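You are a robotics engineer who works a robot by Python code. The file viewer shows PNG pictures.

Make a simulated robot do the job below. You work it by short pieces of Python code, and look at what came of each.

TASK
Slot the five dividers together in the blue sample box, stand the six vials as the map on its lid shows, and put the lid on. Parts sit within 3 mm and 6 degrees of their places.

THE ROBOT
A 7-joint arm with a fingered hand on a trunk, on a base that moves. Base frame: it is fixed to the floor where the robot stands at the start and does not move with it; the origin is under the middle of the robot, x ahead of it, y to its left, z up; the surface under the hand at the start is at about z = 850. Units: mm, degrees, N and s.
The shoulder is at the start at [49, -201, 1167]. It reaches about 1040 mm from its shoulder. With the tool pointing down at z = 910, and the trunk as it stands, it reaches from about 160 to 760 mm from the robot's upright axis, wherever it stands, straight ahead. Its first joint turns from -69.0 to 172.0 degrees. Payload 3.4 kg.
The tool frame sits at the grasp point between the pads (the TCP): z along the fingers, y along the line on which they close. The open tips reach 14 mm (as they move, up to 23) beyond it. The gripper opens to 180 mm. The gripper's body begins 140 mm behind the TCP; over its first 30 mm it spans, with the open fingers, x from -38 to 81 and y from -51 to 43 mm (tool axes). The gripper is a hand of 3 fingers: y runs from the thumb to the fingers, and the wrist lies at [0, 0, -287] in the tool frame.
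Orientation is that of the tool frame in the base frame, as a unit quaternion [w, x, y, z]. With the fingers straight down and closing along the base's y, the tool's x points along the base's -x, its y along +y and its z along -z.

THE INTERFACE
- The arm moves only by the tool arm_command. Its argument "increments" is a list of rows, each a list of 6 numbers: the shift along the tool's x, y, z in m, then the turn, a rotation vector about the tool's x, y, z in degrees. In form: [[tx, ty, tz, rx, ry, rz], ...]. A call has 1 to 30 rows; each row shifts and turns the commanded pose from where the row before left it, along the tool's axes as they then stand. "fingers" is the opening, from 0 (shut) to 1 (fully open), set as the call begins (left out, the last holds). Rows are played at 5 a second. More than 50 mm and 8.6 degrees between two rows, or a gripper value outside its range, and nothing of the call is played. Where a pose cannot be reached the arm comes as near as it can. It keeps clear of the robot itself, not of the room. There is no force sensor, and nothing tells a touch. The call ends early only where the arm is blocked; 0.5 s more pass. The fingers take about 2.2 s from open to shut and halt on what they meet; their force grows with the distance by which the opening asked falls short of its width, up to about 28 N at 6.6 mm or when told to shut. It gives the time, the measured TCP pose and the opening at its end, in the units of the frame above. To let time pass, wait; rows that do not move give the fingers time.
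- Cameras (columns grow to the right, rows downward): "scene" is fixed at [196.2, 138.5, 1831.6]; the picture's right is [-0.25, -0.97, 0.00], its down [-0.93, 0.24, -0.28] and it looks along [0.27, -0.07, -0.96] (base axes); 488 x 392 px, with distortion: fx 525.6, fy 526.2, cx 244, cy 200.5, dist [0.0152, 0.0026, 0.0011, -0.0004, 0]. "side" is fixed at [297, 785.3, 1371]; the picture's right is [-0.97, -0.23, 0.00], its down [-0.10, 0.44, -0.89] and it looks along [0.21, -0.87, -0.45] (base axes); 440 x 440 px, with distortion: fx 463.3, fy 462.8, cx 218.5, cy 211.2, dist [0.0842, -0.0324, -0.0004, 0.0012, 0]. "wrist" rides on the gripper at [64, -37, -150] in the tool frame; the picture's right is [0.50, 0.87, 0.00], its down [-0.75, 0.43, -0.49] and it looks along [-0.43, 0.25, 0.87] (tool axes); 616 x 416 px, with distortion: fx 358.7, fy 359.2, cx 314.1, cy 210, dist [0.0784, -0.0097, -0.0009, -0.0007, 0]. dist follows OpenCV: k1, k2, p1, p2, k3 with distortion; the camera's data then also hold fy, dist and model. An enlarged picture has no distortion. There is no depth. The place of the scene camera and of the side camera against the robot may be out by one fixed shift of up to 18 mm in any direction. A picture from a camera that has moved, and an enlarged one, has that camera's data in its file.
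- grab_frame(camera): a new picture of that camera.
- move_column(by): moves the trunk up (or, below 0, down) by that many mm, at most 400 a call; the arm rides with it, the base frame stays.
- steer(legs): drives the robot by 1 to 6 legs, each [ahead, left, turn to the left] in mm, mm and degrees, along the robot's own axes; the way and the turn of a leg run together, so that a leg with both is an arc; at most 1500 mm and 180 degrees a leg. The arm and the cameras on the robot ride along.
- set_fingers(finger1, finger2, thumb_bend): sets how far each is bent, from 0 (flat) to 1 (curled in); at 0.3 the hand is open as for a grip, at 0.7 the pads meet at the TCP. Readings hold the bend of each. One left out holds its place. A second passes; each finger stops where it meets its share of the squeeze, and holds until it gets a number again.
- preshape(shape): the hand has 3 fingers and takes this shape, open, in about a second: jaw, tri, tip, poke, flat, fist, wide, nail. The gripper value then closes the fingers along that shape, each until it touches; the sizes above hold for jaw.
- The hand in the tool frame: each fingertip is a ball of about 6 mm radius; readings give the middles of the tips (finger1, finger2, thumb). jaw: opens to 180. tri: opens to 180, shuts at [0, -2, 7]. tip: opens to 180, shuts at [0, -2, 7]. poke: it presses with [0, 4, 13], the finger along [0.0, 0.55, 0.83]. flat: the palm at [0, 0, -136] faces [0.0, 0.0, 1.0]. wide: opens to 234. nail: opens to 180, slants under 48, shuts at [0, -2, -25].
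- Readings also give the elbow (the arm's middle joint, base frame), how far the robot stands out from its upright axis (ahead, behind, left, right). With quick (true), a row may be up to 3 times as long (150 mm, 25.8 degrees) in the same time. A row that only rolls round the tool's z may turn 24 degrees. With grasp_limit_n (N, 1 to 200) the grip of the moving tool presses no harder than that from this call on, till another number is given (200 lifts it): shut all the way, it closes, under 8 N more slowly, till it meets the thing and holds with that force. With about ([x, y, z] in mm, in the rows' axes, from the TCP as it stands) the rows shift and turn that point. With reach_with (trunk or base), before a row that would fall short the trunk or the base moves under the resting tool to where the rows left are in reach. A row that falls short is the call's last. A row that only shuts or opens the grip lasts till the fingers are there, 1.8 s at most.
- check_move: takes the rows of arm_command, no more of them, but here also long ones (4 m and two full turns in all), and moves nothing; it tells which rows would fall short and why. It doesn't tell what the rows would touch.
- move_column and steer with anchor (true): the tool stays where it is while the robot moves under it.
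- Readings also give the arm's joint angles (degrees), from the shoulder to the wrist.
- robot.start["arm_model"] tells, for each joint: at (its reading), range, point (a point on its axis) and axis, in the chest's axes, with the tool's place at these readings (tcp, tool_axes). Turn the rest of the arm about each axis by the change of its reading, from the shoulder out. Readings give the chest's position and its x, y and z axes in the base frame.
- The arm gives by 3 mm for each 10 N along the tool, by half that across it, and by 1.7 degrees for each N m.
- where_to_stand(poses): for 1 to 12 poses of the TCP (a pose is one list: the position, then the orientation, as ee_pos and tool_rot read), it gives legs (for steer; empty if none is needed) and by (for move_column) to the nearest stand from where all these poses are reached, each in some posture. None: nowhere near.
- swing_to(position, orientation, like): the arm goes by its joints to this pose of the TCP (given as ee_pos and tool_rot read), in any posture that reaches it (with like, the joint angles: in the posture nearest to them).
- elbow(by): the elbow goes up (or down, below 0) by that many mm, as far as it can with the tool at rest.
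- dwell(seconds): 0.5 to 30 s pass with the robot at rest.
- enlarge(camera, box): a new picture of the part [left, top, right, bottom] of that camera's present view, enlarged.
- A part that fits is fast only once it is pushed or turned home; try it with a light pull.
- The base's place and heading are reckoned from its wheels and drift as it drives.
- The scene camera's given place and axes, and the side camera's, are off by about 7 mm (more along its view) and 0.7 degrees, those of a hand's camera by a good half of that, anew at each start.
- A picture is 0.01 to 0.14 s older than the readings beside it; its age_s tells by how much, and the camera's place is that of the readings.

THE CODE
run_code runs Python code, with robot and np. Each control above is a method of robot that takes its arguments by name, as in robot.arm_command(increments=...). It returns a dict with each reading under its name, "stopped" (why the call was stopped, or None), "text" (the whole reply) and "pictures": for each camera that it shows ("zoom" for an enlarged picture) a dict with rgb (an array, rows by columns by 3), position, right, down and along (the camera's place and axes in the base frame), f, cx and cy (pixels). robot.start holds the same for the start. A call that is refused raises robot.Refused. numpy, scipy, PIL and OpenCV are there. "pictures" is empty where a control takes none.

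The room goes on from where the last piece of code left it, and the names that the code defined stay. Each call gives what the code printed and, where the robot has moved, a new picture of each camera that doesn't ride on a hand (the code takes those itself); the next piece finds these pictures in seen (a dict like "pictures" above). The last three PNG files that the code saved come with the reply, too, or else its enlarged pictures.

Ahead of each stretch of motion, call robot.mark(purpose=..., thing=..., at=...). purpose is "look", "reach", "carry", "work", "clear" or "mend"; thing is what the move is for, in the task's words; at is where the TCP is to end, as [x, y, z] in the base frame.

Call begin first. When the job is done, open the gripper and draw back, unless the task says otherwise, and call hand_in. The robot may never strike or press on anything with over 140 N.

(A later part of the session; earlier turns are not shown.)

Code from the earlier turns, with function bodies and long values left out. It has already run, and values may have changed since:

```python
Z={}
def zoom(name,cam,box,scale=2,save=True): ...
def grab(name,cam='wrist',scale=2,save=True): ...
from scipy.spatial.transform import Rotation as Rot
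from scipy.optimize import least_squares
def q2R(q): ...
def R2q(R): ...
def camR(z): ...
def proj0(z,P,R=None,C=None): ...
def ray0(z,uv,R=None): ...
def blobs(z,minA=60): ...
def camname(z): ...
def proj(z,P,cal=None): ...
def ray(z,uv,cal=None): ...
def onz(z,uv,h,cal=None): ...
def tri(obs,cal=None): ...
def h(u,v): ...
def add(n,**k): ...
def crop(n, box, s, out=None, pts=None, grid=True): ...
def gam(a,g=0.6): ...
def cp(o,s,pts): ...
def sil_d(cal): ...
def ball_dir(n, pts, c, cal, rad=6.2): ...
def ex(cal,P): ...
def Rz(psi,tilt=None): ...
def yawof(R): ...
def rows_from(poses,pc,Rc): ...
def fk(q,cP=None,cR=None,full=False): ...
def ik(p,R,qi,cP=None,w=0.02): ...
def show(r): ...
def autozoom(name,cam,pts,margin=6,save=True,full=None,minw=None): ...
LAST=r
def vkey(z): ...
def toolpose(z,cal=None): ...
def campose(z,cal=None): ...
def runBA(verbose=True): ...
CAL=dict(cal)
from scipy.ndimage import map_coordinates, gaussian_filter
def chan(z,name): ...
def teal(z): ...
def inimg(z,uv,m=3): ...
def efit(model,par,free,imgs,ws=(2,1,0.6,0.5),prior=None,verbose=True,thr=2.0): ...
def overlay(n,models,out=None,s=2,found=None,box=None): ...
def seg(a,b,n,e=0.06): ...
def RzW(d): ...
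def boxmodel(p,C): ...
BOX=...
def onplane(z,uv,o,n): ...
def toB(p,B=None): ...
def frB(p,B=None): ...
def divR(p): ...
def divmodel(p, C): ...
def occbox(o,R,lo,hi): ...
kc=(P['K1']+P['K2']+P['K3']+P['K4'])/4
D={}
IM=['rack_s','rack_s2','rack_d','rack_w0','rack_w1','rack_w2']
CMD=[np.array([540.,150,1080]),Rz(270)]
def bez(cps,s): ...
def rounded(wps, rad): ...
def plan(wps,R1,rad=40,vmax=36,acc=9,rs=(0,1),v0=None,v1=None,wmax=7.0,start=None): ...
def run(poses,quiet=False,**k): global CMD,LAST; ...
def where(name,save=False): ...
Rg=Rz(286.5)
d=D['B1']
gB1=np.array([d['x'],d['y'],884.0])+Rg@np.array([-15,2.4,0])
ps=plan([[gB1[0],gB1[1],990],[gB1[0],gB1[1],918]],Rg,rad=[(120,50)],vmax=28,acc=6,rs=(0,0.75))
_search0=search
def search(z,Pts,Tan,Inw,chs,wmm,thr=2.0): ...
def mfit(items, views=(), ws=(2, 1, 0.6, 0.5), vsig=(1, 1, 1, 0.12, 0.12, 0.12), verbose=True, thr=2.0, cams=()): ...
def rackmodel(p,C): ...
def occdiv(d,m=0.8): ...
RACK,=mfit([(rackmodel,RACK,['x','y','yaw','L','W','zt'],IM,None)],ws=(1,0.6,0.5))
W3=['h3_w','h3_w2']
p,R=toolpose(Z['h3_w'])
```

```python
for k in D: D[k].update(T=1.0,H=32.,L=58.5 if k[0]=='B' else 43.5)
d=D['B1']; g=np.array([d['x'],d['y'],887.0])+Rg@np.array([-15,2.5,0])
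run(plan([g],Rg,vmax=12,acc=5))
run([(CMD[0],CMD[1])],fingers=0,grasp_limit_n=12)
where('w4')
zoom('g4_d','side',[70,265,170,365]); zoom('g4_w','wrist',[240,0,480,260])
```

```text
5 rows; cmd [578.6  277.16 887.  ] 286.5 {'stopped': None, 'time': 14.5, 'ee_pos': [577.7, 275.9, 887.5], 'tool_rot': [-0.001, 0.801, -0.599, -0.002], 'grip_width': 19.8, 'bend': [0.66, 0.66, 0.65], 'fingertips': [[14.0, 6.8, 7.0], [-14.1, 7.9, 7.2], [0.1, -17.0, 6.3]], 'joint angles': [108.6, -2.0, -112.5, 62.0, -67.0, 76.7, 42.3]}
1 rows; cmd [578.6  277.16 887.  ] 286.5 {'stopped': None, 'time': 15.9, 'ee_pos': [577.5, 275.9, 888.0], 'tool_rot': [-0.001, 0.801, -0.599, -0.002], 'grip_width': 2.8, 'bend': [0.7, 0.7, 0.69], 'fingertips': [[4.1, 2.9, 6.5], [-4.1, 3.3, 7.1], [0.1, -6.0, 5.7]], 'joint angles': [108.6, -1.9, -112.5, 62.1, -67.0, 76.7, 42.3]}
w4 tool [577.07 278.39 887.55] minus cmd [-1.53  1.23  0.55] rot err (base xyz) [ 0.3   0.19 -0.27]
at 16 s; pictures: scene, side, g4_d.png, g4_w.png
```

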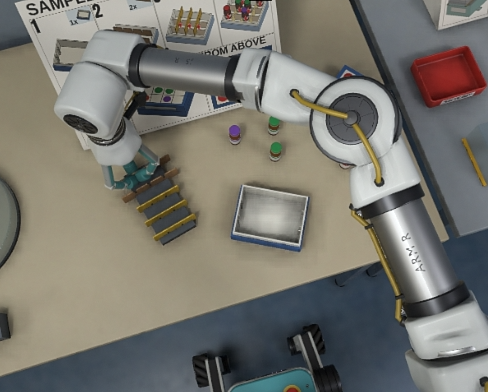

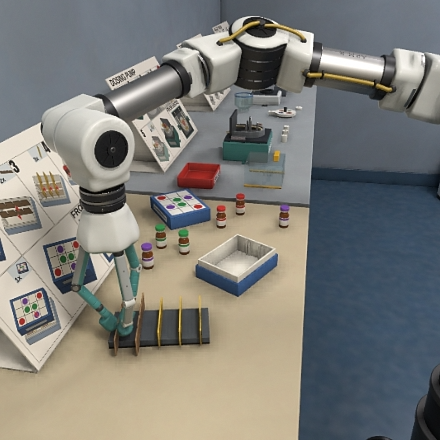

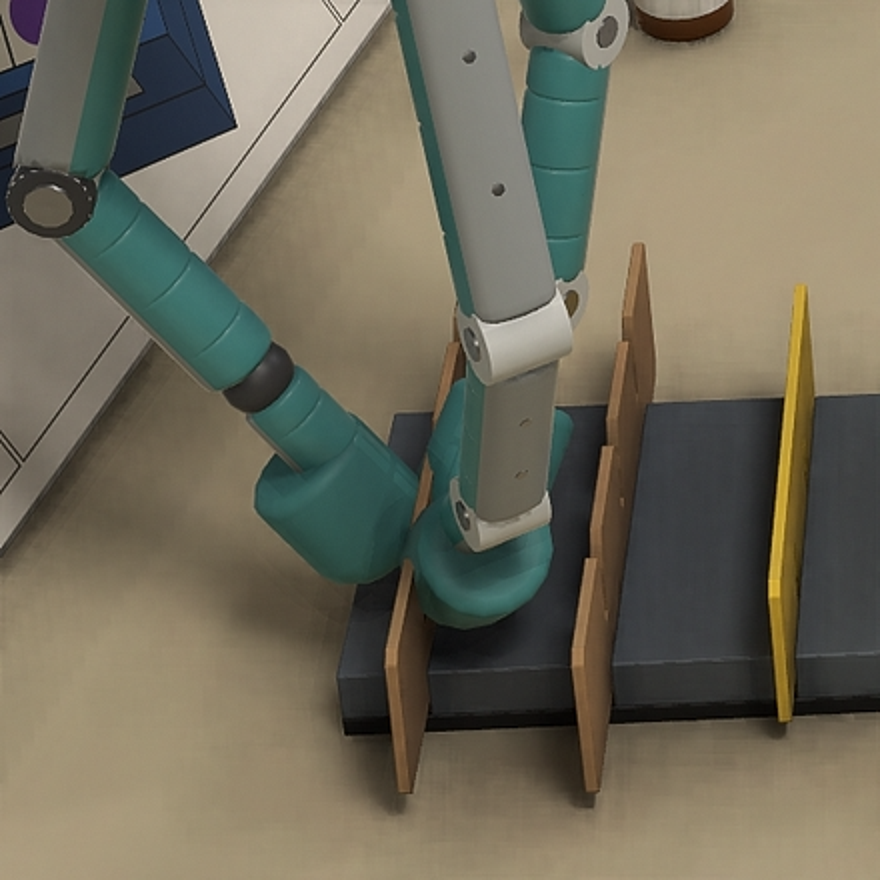

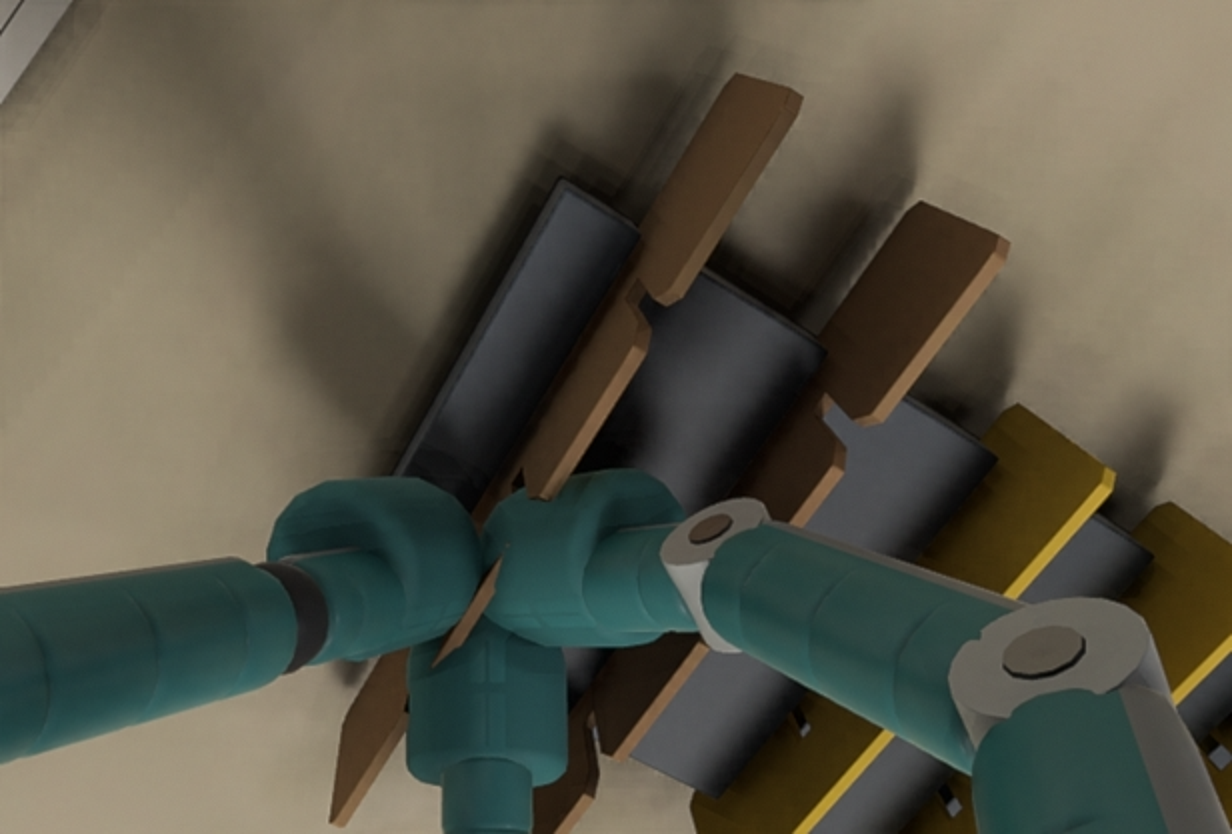

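```python
def inhand(d,n):
    p,R=toolpose(Z[n]); o=R.T@(np.array([d['x'],d['y'],d['z']])-p); Rr=R.T@divR(d)
    e=Rot.from_matrix(Rr@np.diag([1,-1,-1.])).as_rotvec()
    print('in hand: top middle',o.round(2),'turn about tool xyz',np.degrees(e).round(2)); return o,Rr
zoom('g4_w2','wrist',[360,90,600,300],save=False); zoom('g4_s','scene',[105,148,215,250],save=False)
W=['g4_w','g4_w2']
res=mfit([(divmodel,D['B1'],['x','y','z','yaw','lean','pitch'],['g4_w','g4_d','g4_s'],{'lean':3,'pitch':2}),(rackmodel,RACK,[],W+['g4_d'],None)]+[(divmodel,D[k],[],W+['g4_d'],None) for k in ['B2','Y1','Y2','Y3']],views=['g4_w'],ws=(2,1,0.6,0.5))
p,R=toolpose(Z['g4_w']); print(p,p-CMD[0],np.degrees(Rot.from_matrix(R@CMD[1].T).as_rotvec()))
HOLD=inhand(res[0],'g4_w')
overlay('g4_w',[(divmodel,res[0])]+[(divmodel,D[k]) for k in ['B2','Y1']])
```

```text
{'x': 584.55, 'y': 263.34, 'z': 886.3, 'yaw': 286.78, 'lean': 0.93, 'pitch': -0.12} [('g4_w', 38, 0.09), ('g4_d', 36, 0.14), ('g4_s', 32, 0.17)]
{} [('g4_w', 26, 0.11), ('g4_w2', 11, 0.33), ('g4_d', 41, 0.04)]
{} [('g4_w', 36, 0.08), ('g4_w2', 25, 0.05), ('g4_d', 67, 0.05)]
{} [('g4_w', 27, 0.06), ('g4_w2', 33, 0.06), ('g4_d', 56, 0.09)]
{} [('g4_w', 10, 0.03), ('g4_w2', 28, 0.05)]
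{} [('g4_w2', 28, 0.05)]
view [-0.07 -1.04 -0.13  0.11 -0.09  0.05]
[577.00170116 277.35418655 887.41220829] [-1.59846096  0.19002843  0.41220829] [ 0.40521706  0.10480267 -0.21952668]
in hand: top middle [15.58 -3.32  1.  ] turn about tool xyz [ 0.91  0.53 -0.5 ]
at 16 s; pictures: g4_w_ov.png
```

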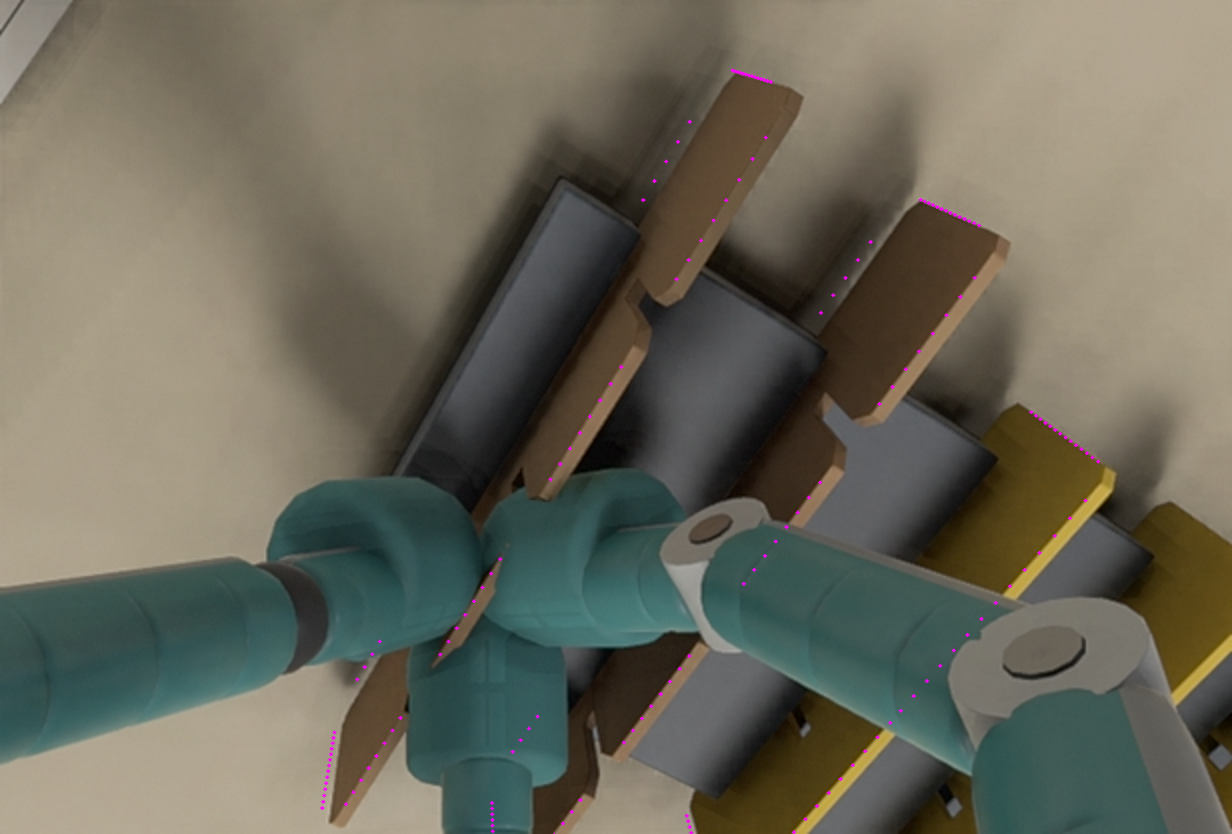

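```python
ERR=[np.array([0.1,-0.15,-0.9]),np.array([0.29,0.37,-0.1])]
def initview(n,dp=None,dr=None):
    z=Z[n]; k=vkey(z); CAL.pop(k,None); p,R=toolpose(z)
    dp=ERR[0] if dp is None else np.array(dp); dr=ERR[1] if dr is None else np.array(dr)
    Rw=Rot.from_rotvec(np.radians(dr)).as_matrix()@CMD[1]
    CAL[k]=np.r_[CMD[0]+dp-p,np.degrees(Rot.from_matrix(Rw@R.T).as_rotvec())]
def poseerr(n,keep=True):
    global ERR
    p,R=toolpose(Z[n]); e=[p-CMD[0],np.degrees(Rot.from_matrix(R@CMD[1].T).as_rotvec())]
    print('true tool',p.round(2),'minus cmd',e[0].round(2),'rot',e[1].round(2))
    if keep: ERR=e
    return p,R
VS_=(2,2,2,.2,.2,.2)
initview('g4_w')
mfit([(rackmodel,RACK,[],W,None)]+[(divmodel,D[k],[],W,None) for k in ['B2','Y1','Y2','Y3']],views=['g4_w'],ws=(1.5,1,0.6,0.5),vsig=VS_)
poseerr('g4_w')
res=mfit([(divmodel,D['B1'],['x','y','z','yaw','lean','pitch'],['g4_w','g4_d','g4_s'],{'lean':3,'pitch':2})],ws=(1.5,1,0.6,0.5))
HOLD=inhand(res[0],'g4_w')
overlay('g4_w',[(divmodel,res[0])]+[(divmodel,D[k]) for k in ['B2','Y1']])
```

```text
{} [('g4_w', 18, 0.21), ('g4_w2', 7, 0.05)]
{} [('g4_w', 40, 0.05), ('g4_w2', 26, 0.02)]
{} [('g4_w', 28, 0.04), ('g4_w2', 47, 0.05)]
{} [('g4_w', 10, 0.01), ('g4_w2', 37, 0.05)]
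{} [('g4_w2', 27, 0.03)]
view [ 1.21 -0.48 -1.56 -0.03  0.31  0.16]
true tool [578.28 277.91 885.98] minus cmd [-0.32  0.74 -1.02] rot [ 0.27  0.5  -0.12]
{'x': 584.56, 'y': 263.06, 'z': 886.55, 'yaw': 286.81, 'lean': 1.16, 'pitch': 0.12} [('g4_w', 58, 0.03), ('g4_d', 35, 0.07), ('g4_s', 32, 0.08)]
in hand: top middle [16.02 -1.84 -0.69] turn about tool xyz [ 1.56  0.28 -0.43]
at 16 s; pictures: g4_w_ov.png
```

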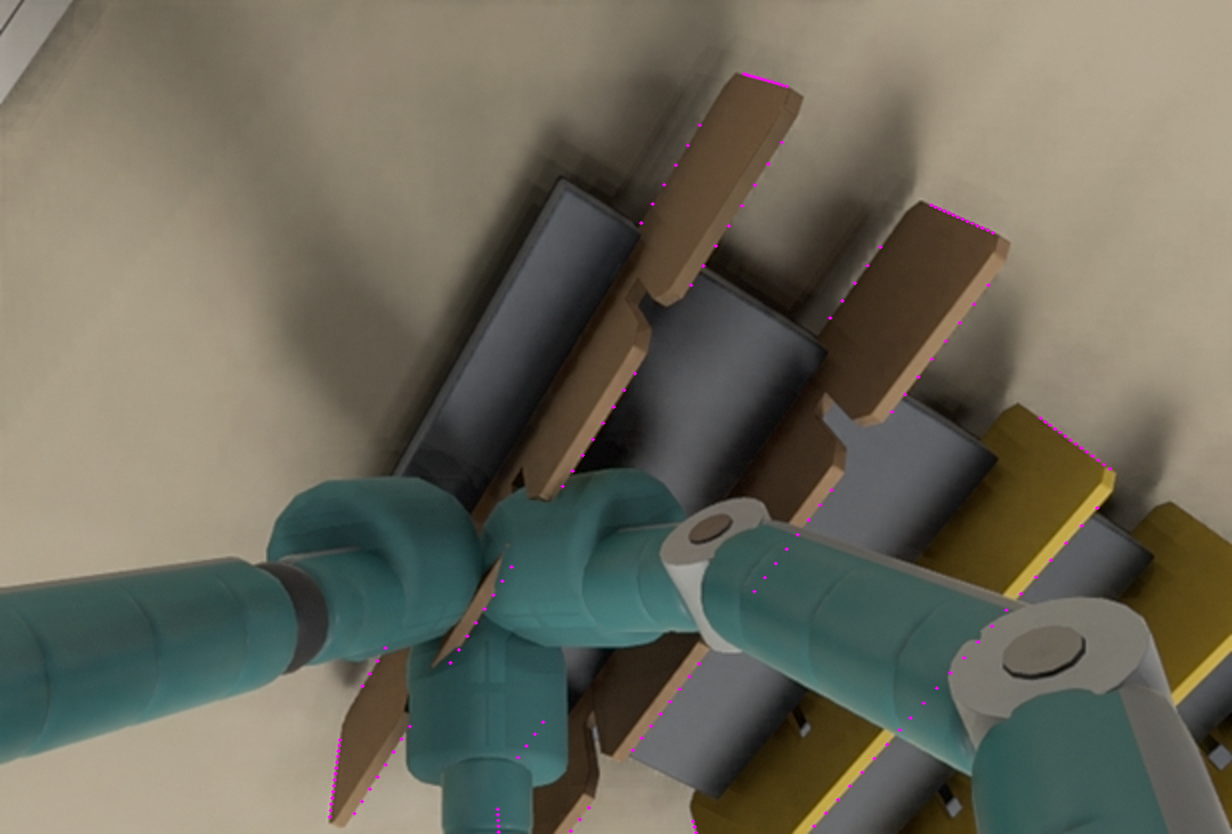

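```python
def target(hold,pos,yaw,corr=True):
    o,Rr=hold; Rt=RzW(yaw)@Rr.T; p=np.array(pos,float)-Rt@o
    if corr: Rt=Rot.from_rotvec(-np.radians(ERR[1])).as_matrix()@Rt; p=p-ERR[0]
    return p,Rt
yB=BOX['yaw']+180
pt,Rt=target(HOLD,frB([0,-15,930]),yB); print(pt,yawof(Rt))
robot.mark(purpose='carry',thing='brown divider',at=[float(pt[0]),float(pt[1]),886.0])
c=CMD[0]
ps=plan([[c[0],c[1],955],[pt[0],pt[1],955],pt],Rt,rad=[(28,50),(50,20)],vmax=30,acc=6,rs=(45,-15))
print(robot.check_move(increments=rows_from(ps,*CMD))['text'])
run(ps); where('w5',True)
zoom('i5_d','side',[185,190,295,300]); zoom('i5_s','scene',[215,160,325,260])
```

```text
[455.12260647  57.81861227 930.45065409] 244.20251135237058
every row is in reach
fingertips at the last pose, as now bent (base frame): [[451.0, 56.0, 923.0], [454.0, 63.0, 923.0], [460.0, 55.0, 924.0]]
15 rows; cmd [455.12  57.82 930.45] 244.2 {'stopped': None, 'time': 19.4, 'ee_pos': [454.3, 58.7, 929.8], 'tool_rot': [-0.003, -0.531, 0.848, 0.008], 'grip_width': 2.6, 'bend': [0.7, 0.7, 0.69], 'fingertips': [[4.1, 2.9, 6.5], [-4.1, 3.3, 7.1], [0.1, -6.0, 5.7]], 'joint angles': [125.1, 32.9, -118.8, 108.8, -68.9, 71.8, 92.0]}
w5 tool [454.64  59.85 930.26] minus cmd [-0.48  2.04 -0.19] rot err (base xyz) [ 0.    0.05 -0.09]
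at 19 s; pictures: scene, side, w5.png, i5_d.png, i5_s.png
```

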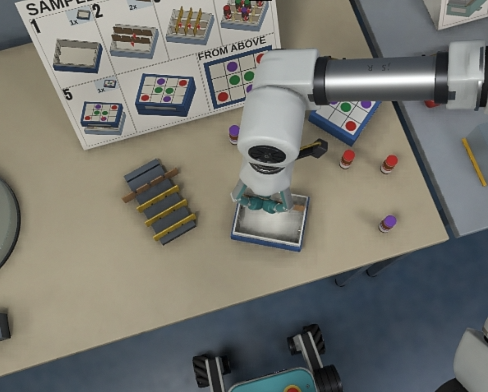

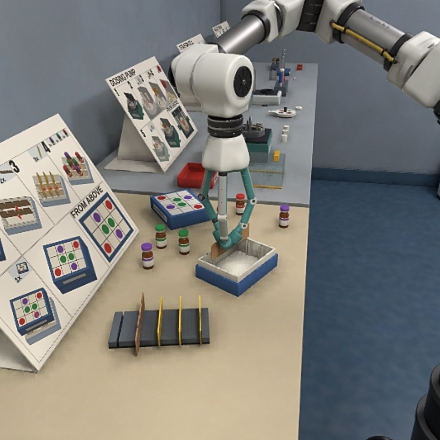

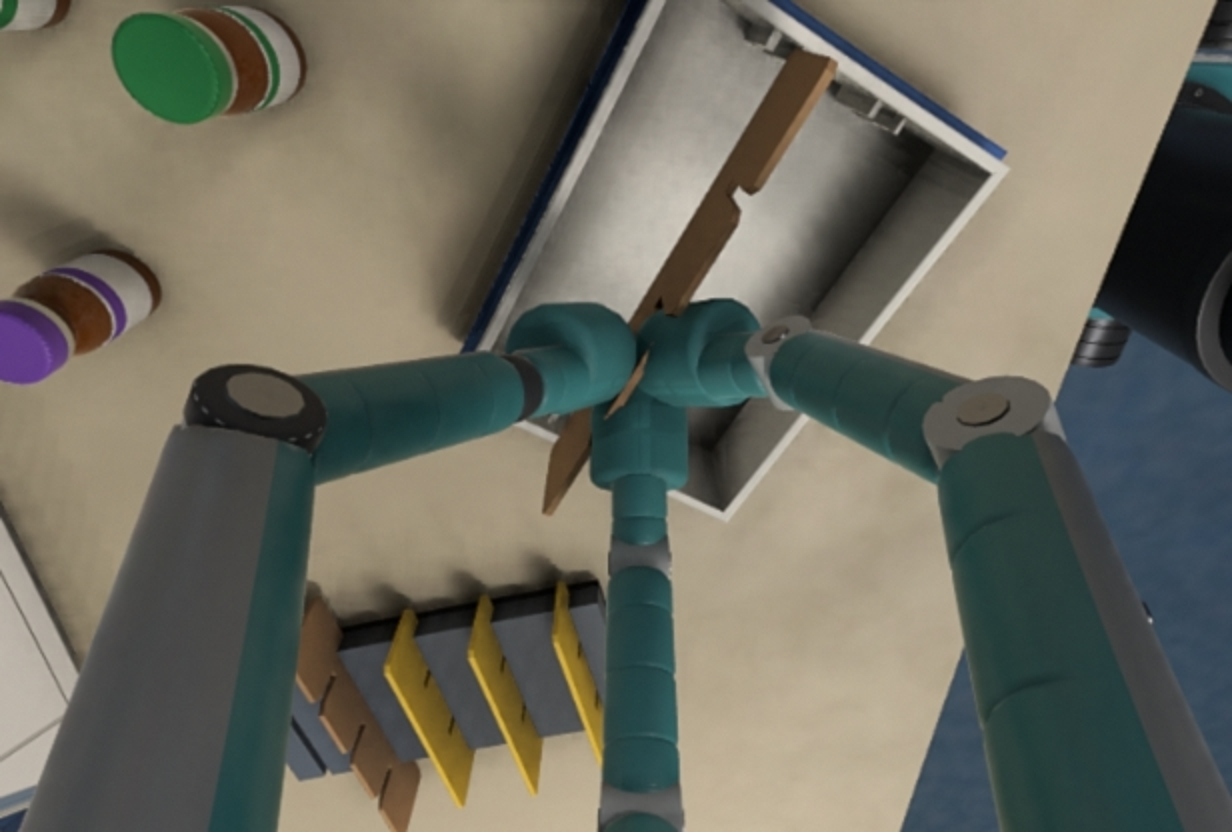

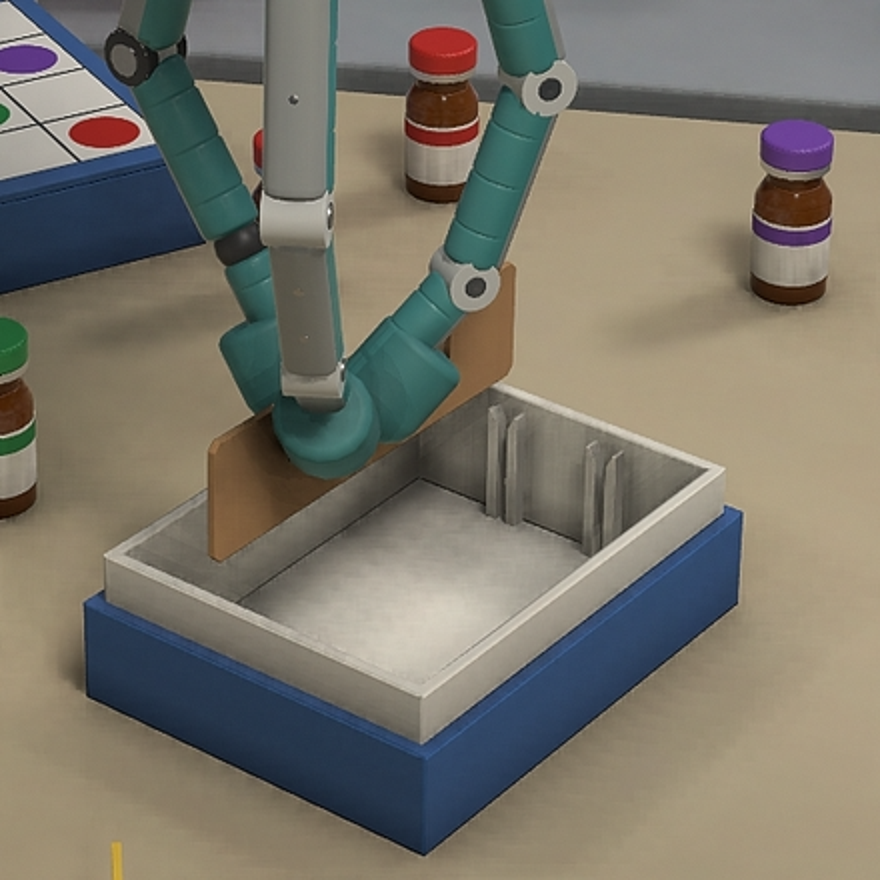

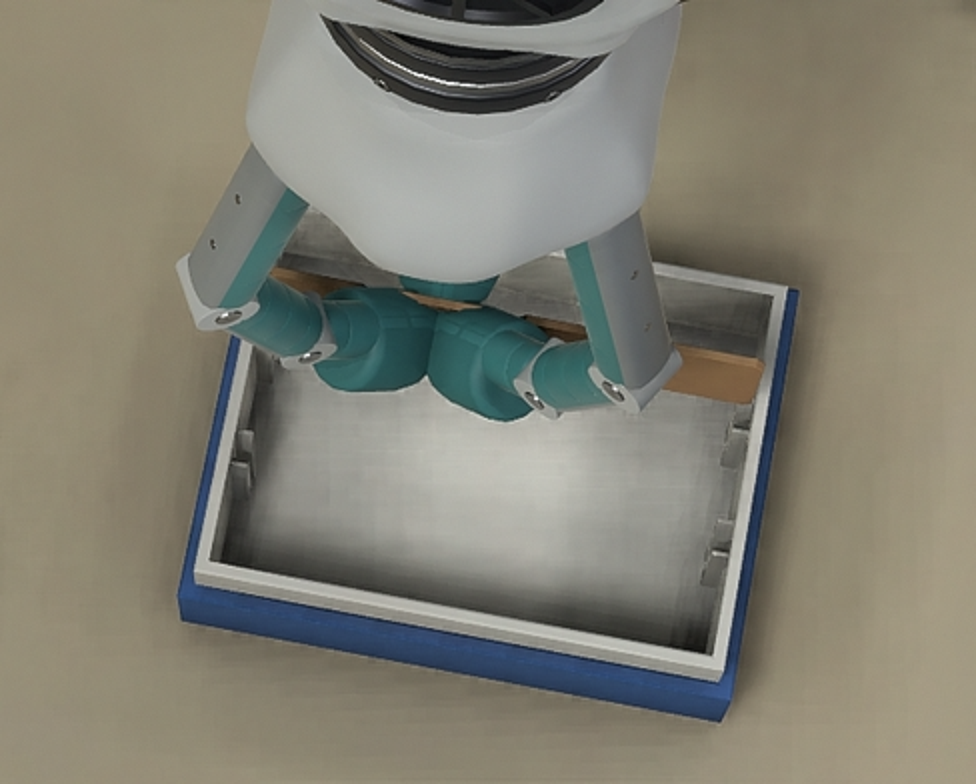

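```python
zoom('i5_w','wrist',[235,0,520,275]); 
def held(hold,d0,n=None):
    if n: p,R=toolpose(Z[n])
    else: p,R=CMD[0]+ERR[0],Rot.from_rotvec(np.radians(ERR[1])).as_matrix()@CMD[1]
    o,Rr=hold; c=p+R@o; Rw=R@Rr; yaw=yawof(Rw); e=Rot.from_matrix(RzW(-yaw)@Rw).as_euler('xyz',degrees=True)
    d=dict(d0); d.update(x=c[0],y=c[1],z=c[2],yaw=yaw+e[2],lean=e[0],pitch=e[1],occ=[]); return d
def report(d):
    o=np.array([d['x'],d['y'],d['z']]); R=divR(d)
    print('box frame: top mid',toB(o).round(2),'bottom ends',[toB(o+R@[s*d['L'],0,-d['H']]).round(2).tolist() for s in(1,-1)],'yaw-box',round((d['yaw']-BOX['yaw']+45)%90-45,2),'lean',round(d['lean'],2),'pitch',round(d['pitch'],2))
DF=['x','y','z','yaw','lean','pitch']
def measure_insert(tag,hold,d0,others=(),wz=None):
    w=[tag+'_w']+(wz or []); initview(w[0])
    mfit([(boxmodel,BOX,[],w,None)]+[(divmodel,o,[],w,None) for o in others],views=[w[0]],ws=(3,2,1,0.6,0.5),vsig=VS_); poseerr(w[0])
    d=held(hold,d0,w[0]); print('predicted'); report(d)
    d,=mfit([(divmodel,d,DF,w+[tag+'_d',tag+'_s'],{'lean':3,'pitch':2})],ws=(2.5,1.5,1,0.6,0.5)); report(d)
    b,=mfit([(boxmodel,BOX,['x','y','yaw'],[tag+'_d',tag+'_s'],None)],ws=(1,0.6,0.5))
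    hold=inhand(d,w[0])
    for n in [w[0],tag+'_d']: overlay(n,[(divmodel,d),(boxmodel,BOX)]+[(divmodel,o) for o in others])
    return d,hold
d5,HOLD=measure_insert('i5',HOLD,D['B1'])
```

```text
{} [('i5_w', 218, 0.06)]
view [ 0.55 -0.36 -0.95 -0.1  -0.28  0.09]
true tool [455.19  59.49 929.31] minus cmd [ 0.07  1.67 -1.15] rot [-0.09 -0.23 -0.01]
predicted
box frame: top mid [  1.01 -14.98 929.9 ] bottom ends [[-57.5, -15.55, 897.92], [59.5, -15.32, 897.89]] yaw-box 0.11 lean 0.82 pitch -0.01
{'x': 450.04, 'y': 44.26, 'z': 930.12, 'yaw': 244.27, 'lean': 0.33, 'pitch': 0.3} [('i5_w', 66, 0.02), ('i5_d', 56, 0.11), ('i5_s', 37, 0.35)]
box frame: top mid [  1.08 -15.12 930.12] bottom ends [[-57.26, -15.05, 897.82], [59.74, -15.56, 898.42]] yaw-box -0.25 lean 0.33 pitch 0.3
{'x': 435.9, 'y': 49.88, 'yaw': 64.52} [('i5_d', 261, 0.16), ('i5_s', 257, 0.07)]
in hand: top middle [15.95 -1.98 -0.92] turn about tool xyz [ 1.07 -0.03 -0.07]
at 19 s; pictures: i5_w.png, i5_w_ov.png, i5_d_ov.png
```

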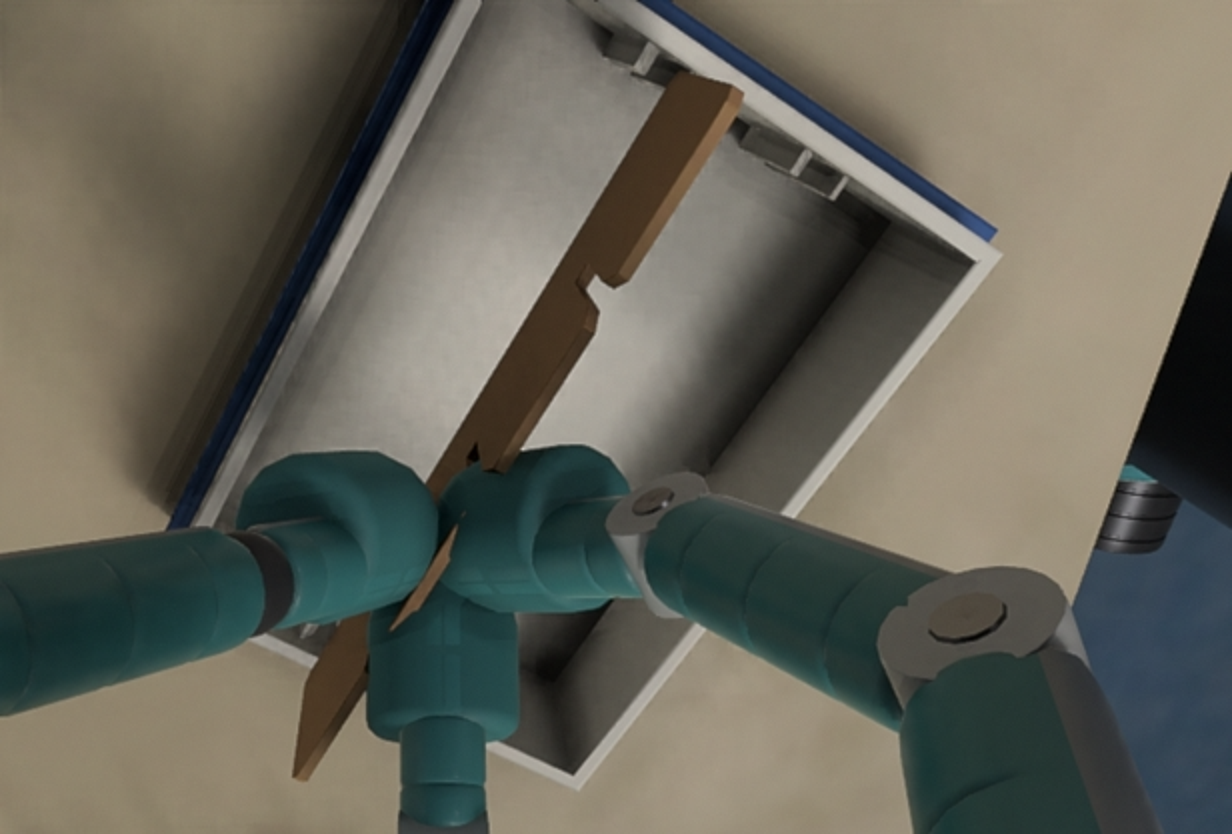

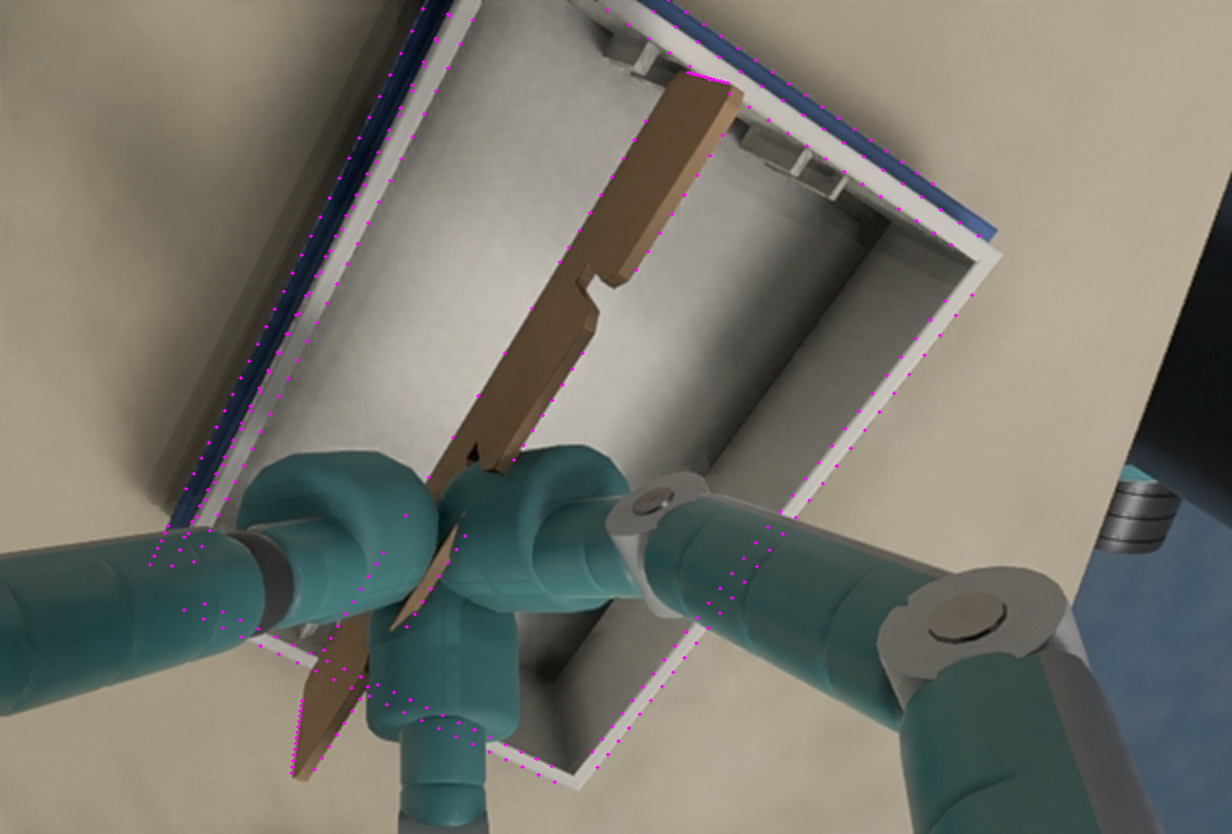

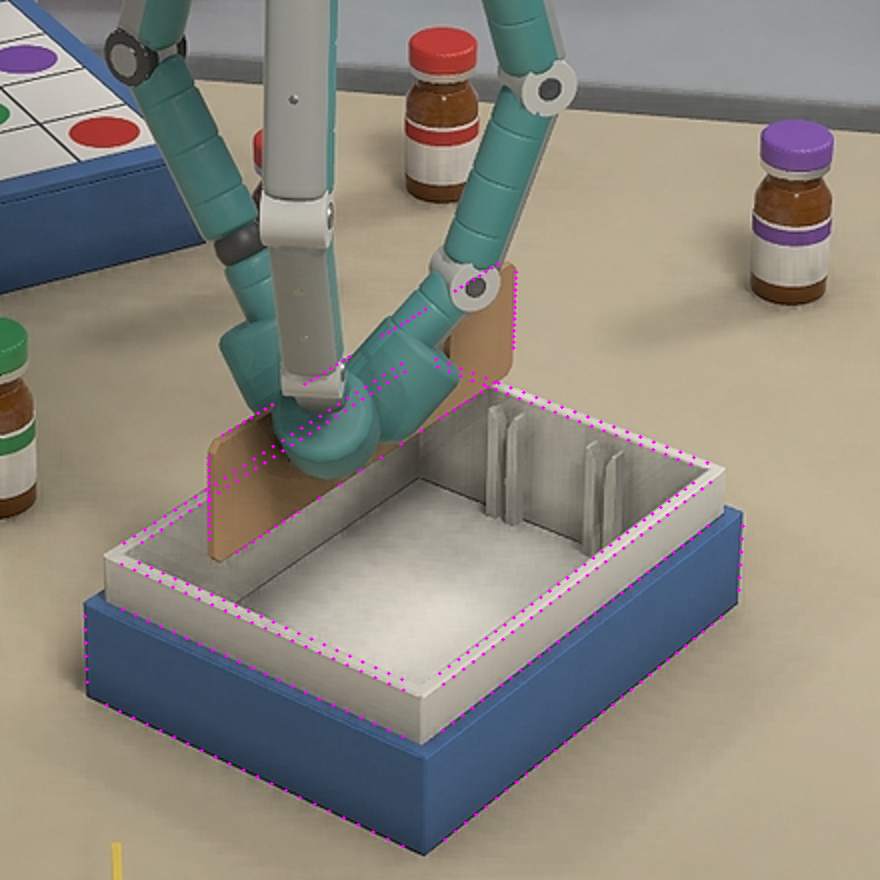

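```python
p1,R1=target(HOLD,frB([0,-15,924]),yB); p2,_=target(HOLD,frB([0,-15,912]),yB)
run(plan([p1,p2],R1,rad=[(3,3)],vmax=5,acc=3,rs=(0,0.35)))
def snap(tag,wbox=[235,0,520,275]):
    zoom(tag+'_d','side',[185,190,295,300],save=False); zoom(tag+'_s','scene',[215,160,325,260],save=False); zoom(tag+'_w','wrist',wbox,save=False)
def occwalls(B=None):
    B=B or BOX; o=np.array([B['x'],B['y'],0]); R=RzW(B['yaw']); L,W,t,zt=B['L']+.3,B['W']+.3,B['t']+.3,B['zt']+.5
    return [occbox(o,R,lo,hi) for lo,hi in [([-L,-W,850],[L,-W+t,zt]),([-L,W-t,850],[L,W,zt]),([-L,-W,850],[-L+t,W,zt]),([L-t,-W,850],[L,W,zt])]]
_held=held
def held(hold,d0,n=None):
    d=_held(hold,d0,n); d['occ']=occwalls()+[occdiv(o) for o in PLACED]; return d
PLACED=[]
snap('i6'); d6,H6=measure_insert('i6',HOLD,D['B1'])
```

```text
5 rows; cmd [454.48  56.92 912.26] 244.45 {'stopped': None, 'time': 20.7, 'ee_pos': [454.0, 57.7, 912.5], 'tool_rot': [-0.007, -0.535, 0.845, 0.012], 'grip_width': 2.6, 'bend': [0.7, 0.7, 0.69], 'fingertips': [[4.1, 2.9, 6.5], [-4.1, 3.3, 7.1], [0.1, -6.0, 5.7]], 'joint angles': [123.4, 32.9, -119.5, 108.8, -70.1, 70.7, 91.5]}
{} [('i6_w', 218, 0.07)]
view [ 0.47  0.56  0.62 -0.1  -0.22  0.21]
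true tool [455.    59.35 912.26] minus cmd [0.52 2.43 0.  ] rot [ 0.18 -0.06  0.41]
predicted
box frame: top mid [ 8.9000e-01 -1.5200e+01  9.1309e+02] bottom ends [[-57.51, -15.48, 880.91], [59.48, -14.62, 881.27]] yaw-box 0.42 lean -0.27 pitch 0.17
{'x': 449.78, 'y': 44.07, 'z': 914.3, 'yaw': 244.48, 'lean': -0.17, 'pitch': -5.65} [('i6_w', 49, 0.02), ('i6_d', 45, 0.1), ('i6_s', 38, 0.11)]
box frame: top mid [ 8.000e-01 -1.497e+01  9.143e+02] bottom ends [[-60.57, -14.84, 888.21], [55.86, -14.92, 876.69]] yaw-box -0.04 lean -0.17 pitch -5.65
{'x': 435.47, 'y': 48.73, 'yaw': 64.32} [('i6_d', 272, 0.16), ('i6_s', 252, 0.07)]
in hand: top middle [16.04 -1.72 -2.12] turn about tool xyz [1.16 5.79 0.46]
at 21 s; pictures: scene, side, i6_w_ov.png, i6_d_ov.png
```

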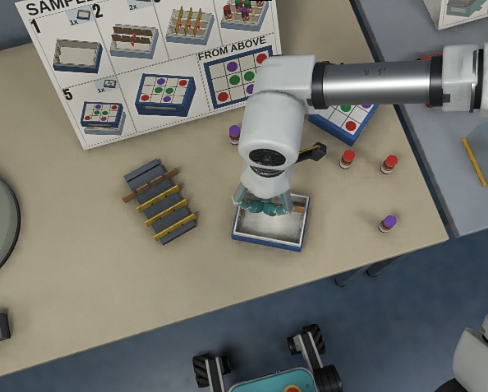

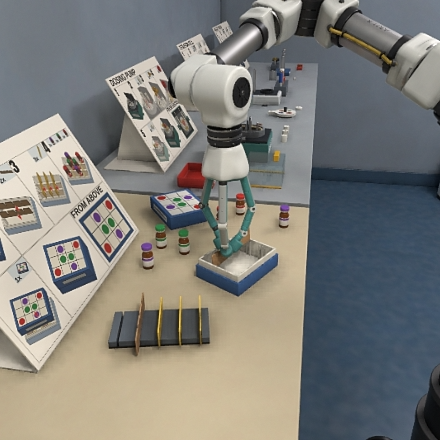

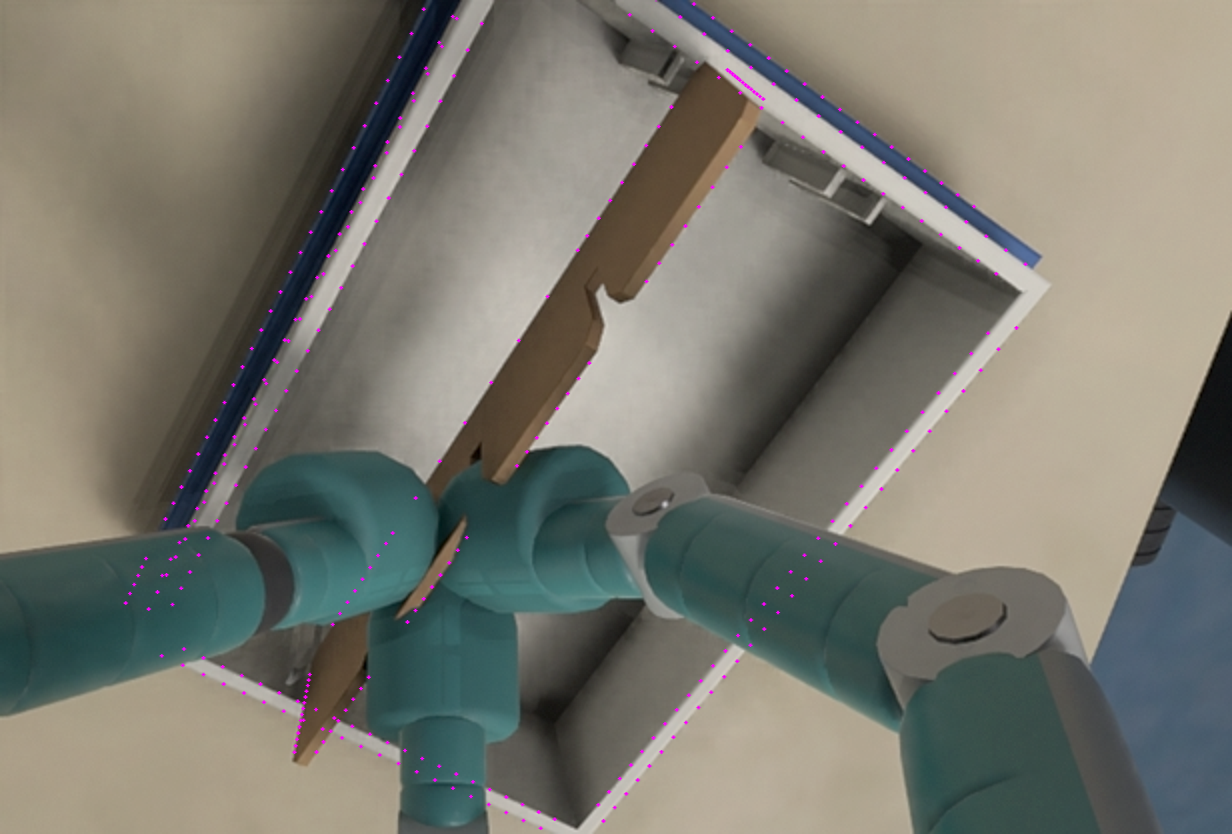

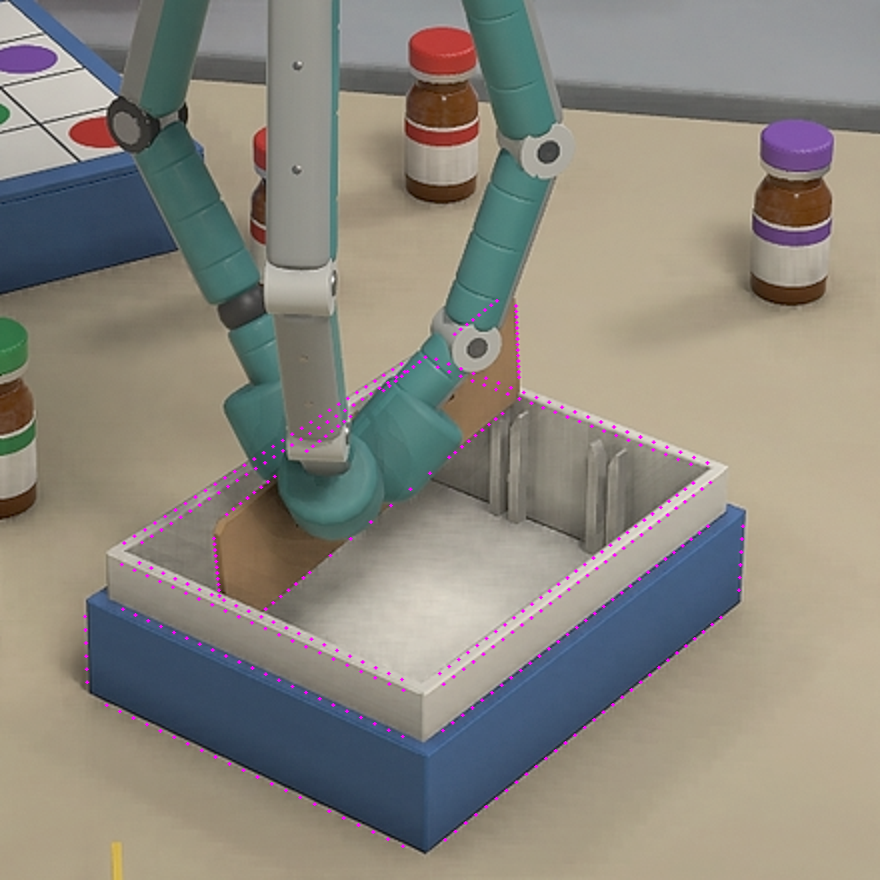

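```python
zoom('c6_w','wrist',[345,0,450,70]); zoom('c6_d','side',[232,218,268,254]); zoom('c6_s','scene',[275,185,325,225])
```

```text
at 21 s; pictures: c6_w.png, c6_d.png, c6_s.png
```

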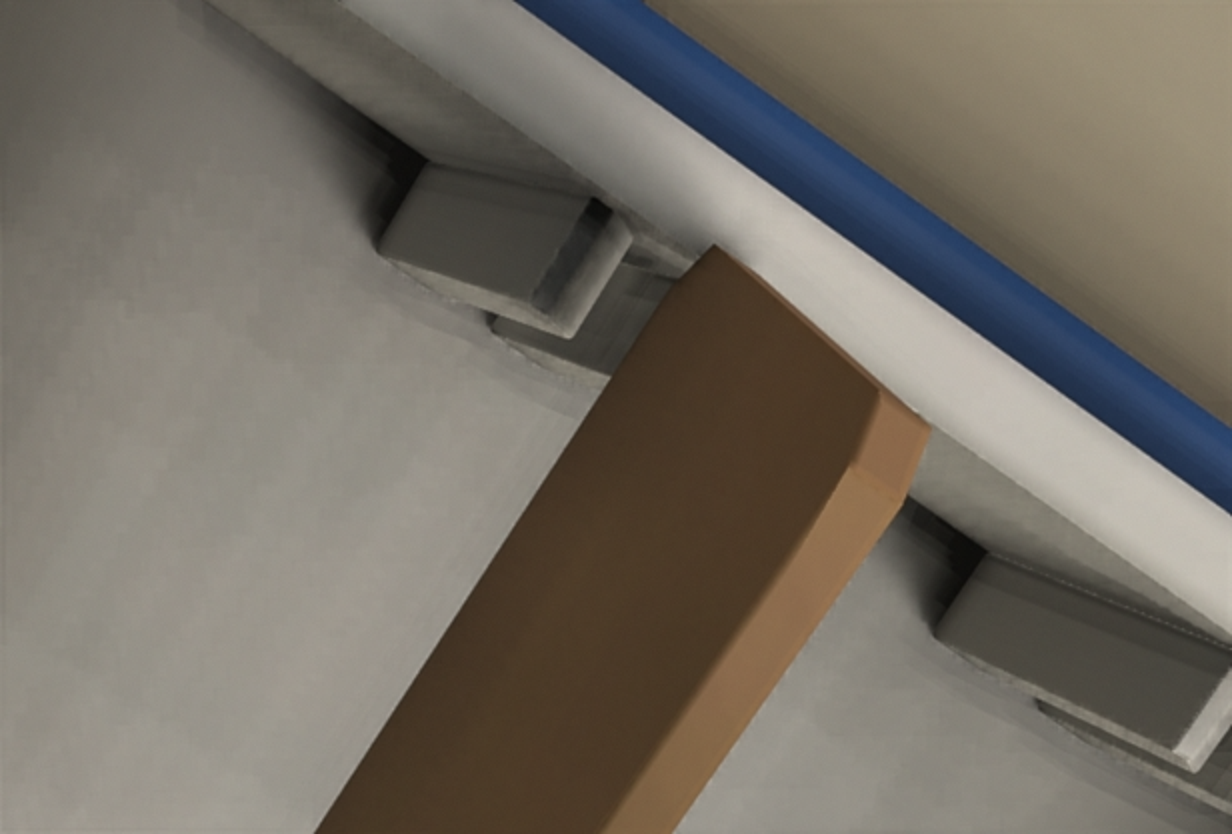

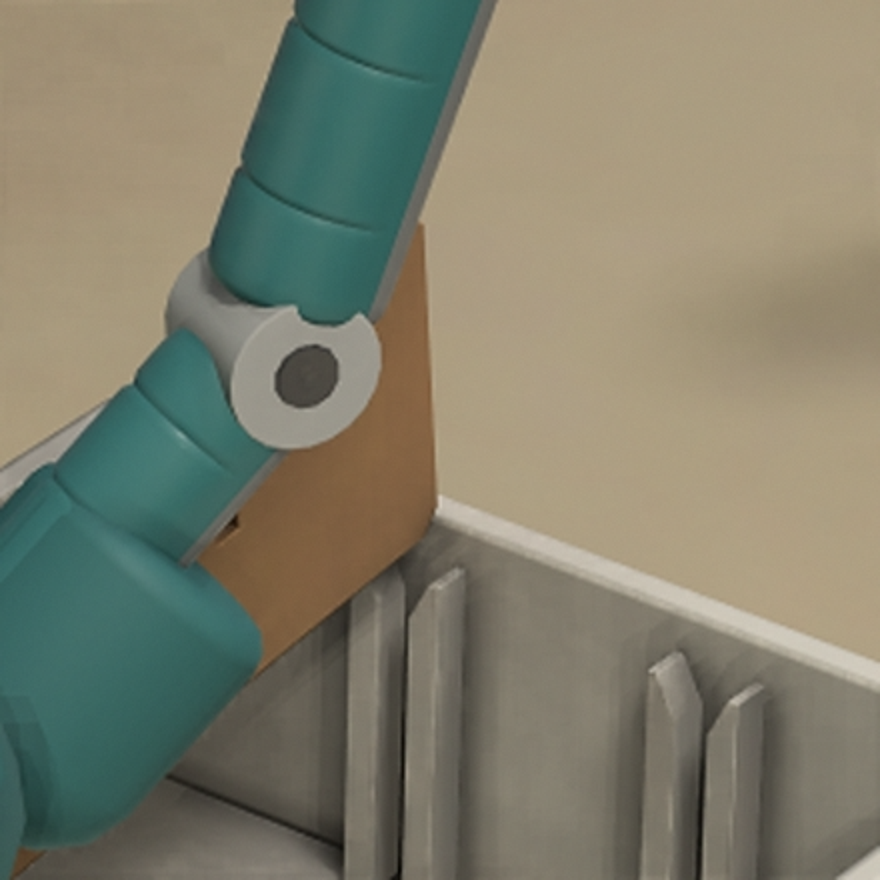

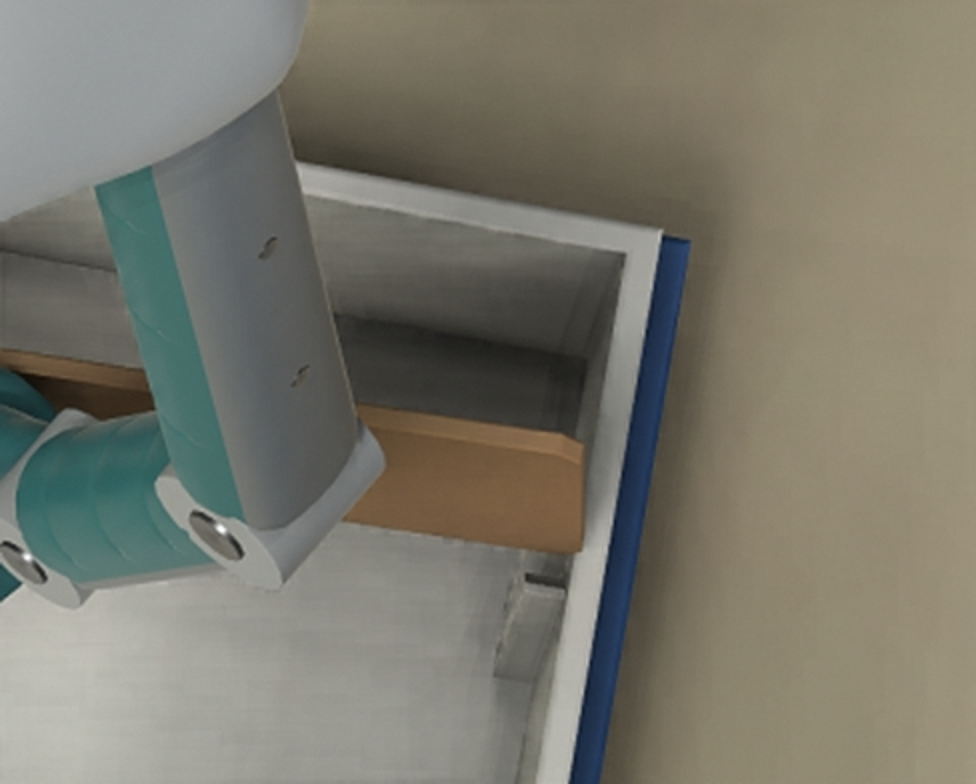

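```python
zoom('c6_d2','side',[203,245,239,281]); zoom('c6_w2','wrist',[262,190,365,260],save=False); zoom('c6_w3','wrist',[320,55,423,125],save=False)
b_ref,=mfit([(boxmodel,BOX,['x','y','yaw'],['i5_d','i5_s'],None)],ws=(1,0.6,0.5))
b,=mfit([(boxmodel,BOX,['x','y','yaw'],['i6_d','i6_s'],None)],ws=(2,1,0.6,0.5)); BOX0=dict(BOX); BOX=b
mfit([(boxmodel,BOX,[],['i6_w','c6_w'],None)],views=['i6_w'],ws=(2,1,0.6,0.5),vsig=VS_); poseerr('i6_w')
ux=RzW(BOX['yaw'])[:,0]
d=dict(d6); d['x']+=0.5*ux[0]-0.45; d['y']+=0.5*ux[1]-1.0; d['occ']=occwalls()
IM6=['i6_w','c6_w','c6_w2','c6_w3','i6_d','c6_d','c6_d2','i6_s','c6_s']
d,=mfit([(divmodel,d,DF,IM6,{'lean':3,'pitch':2})],ws=(1.5,1,0.6,0.4)); report(d)
for n in ['c6_w','c6_d2','c6_s']: overlay(n,[(divmodel,d),(boxmodel,BOX)])
```

```text
{'x': 435.9, 'y': 49.88, 'yaw': 64.52} [('i5_d', 261, 0.16), ('i5_s', 257, 0.07)]
{'x': 435.47, 'y': 48.73, 'yaw': 64.32} [('i6_d', 272, 0.16), ('i6_s', 252, 0.07)]
{} [('i6_w', 218, 0.06), ('c6_w', 24, 0.05)]
view [ 0.04 -0.55  0.64 -0.14 -0.23  0.03]
true tool [454.56  58.24 912.29] minus cmd [0.09 1.32 0.03] rot [ 0.14 -0.08  0.24]
{'x': 449.66, 'y': 43.85, 'z': 914.39, 'yaw': 244.48, 'lean': -0.16, 'pitch': -6.01} [('i6_w', 63, 0.03), ('c6_w', 23, 0.06), ('c6_w2', 22, 0.08), ('c6_w3', 16, 0.06), ('i6_d', 45, 0.25), ('c6_d', 21, 0.08), ('c6_d2', 24, 0.14), ('i6_s', 38, 0.16), ('c6_s', 32, 0.13)]
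box frame: top mid [  1.76 -14.91 914.39] bottom ends [[-59.77, -14.98, 888.69], [56.58, -14.67, 876.44]] yaw-box 0.15 lean -0.16 pitch -6.01
at 21 s; pictures: c6_w_ov.png, c6_d2_ov.png, c6_s_ov.png
```

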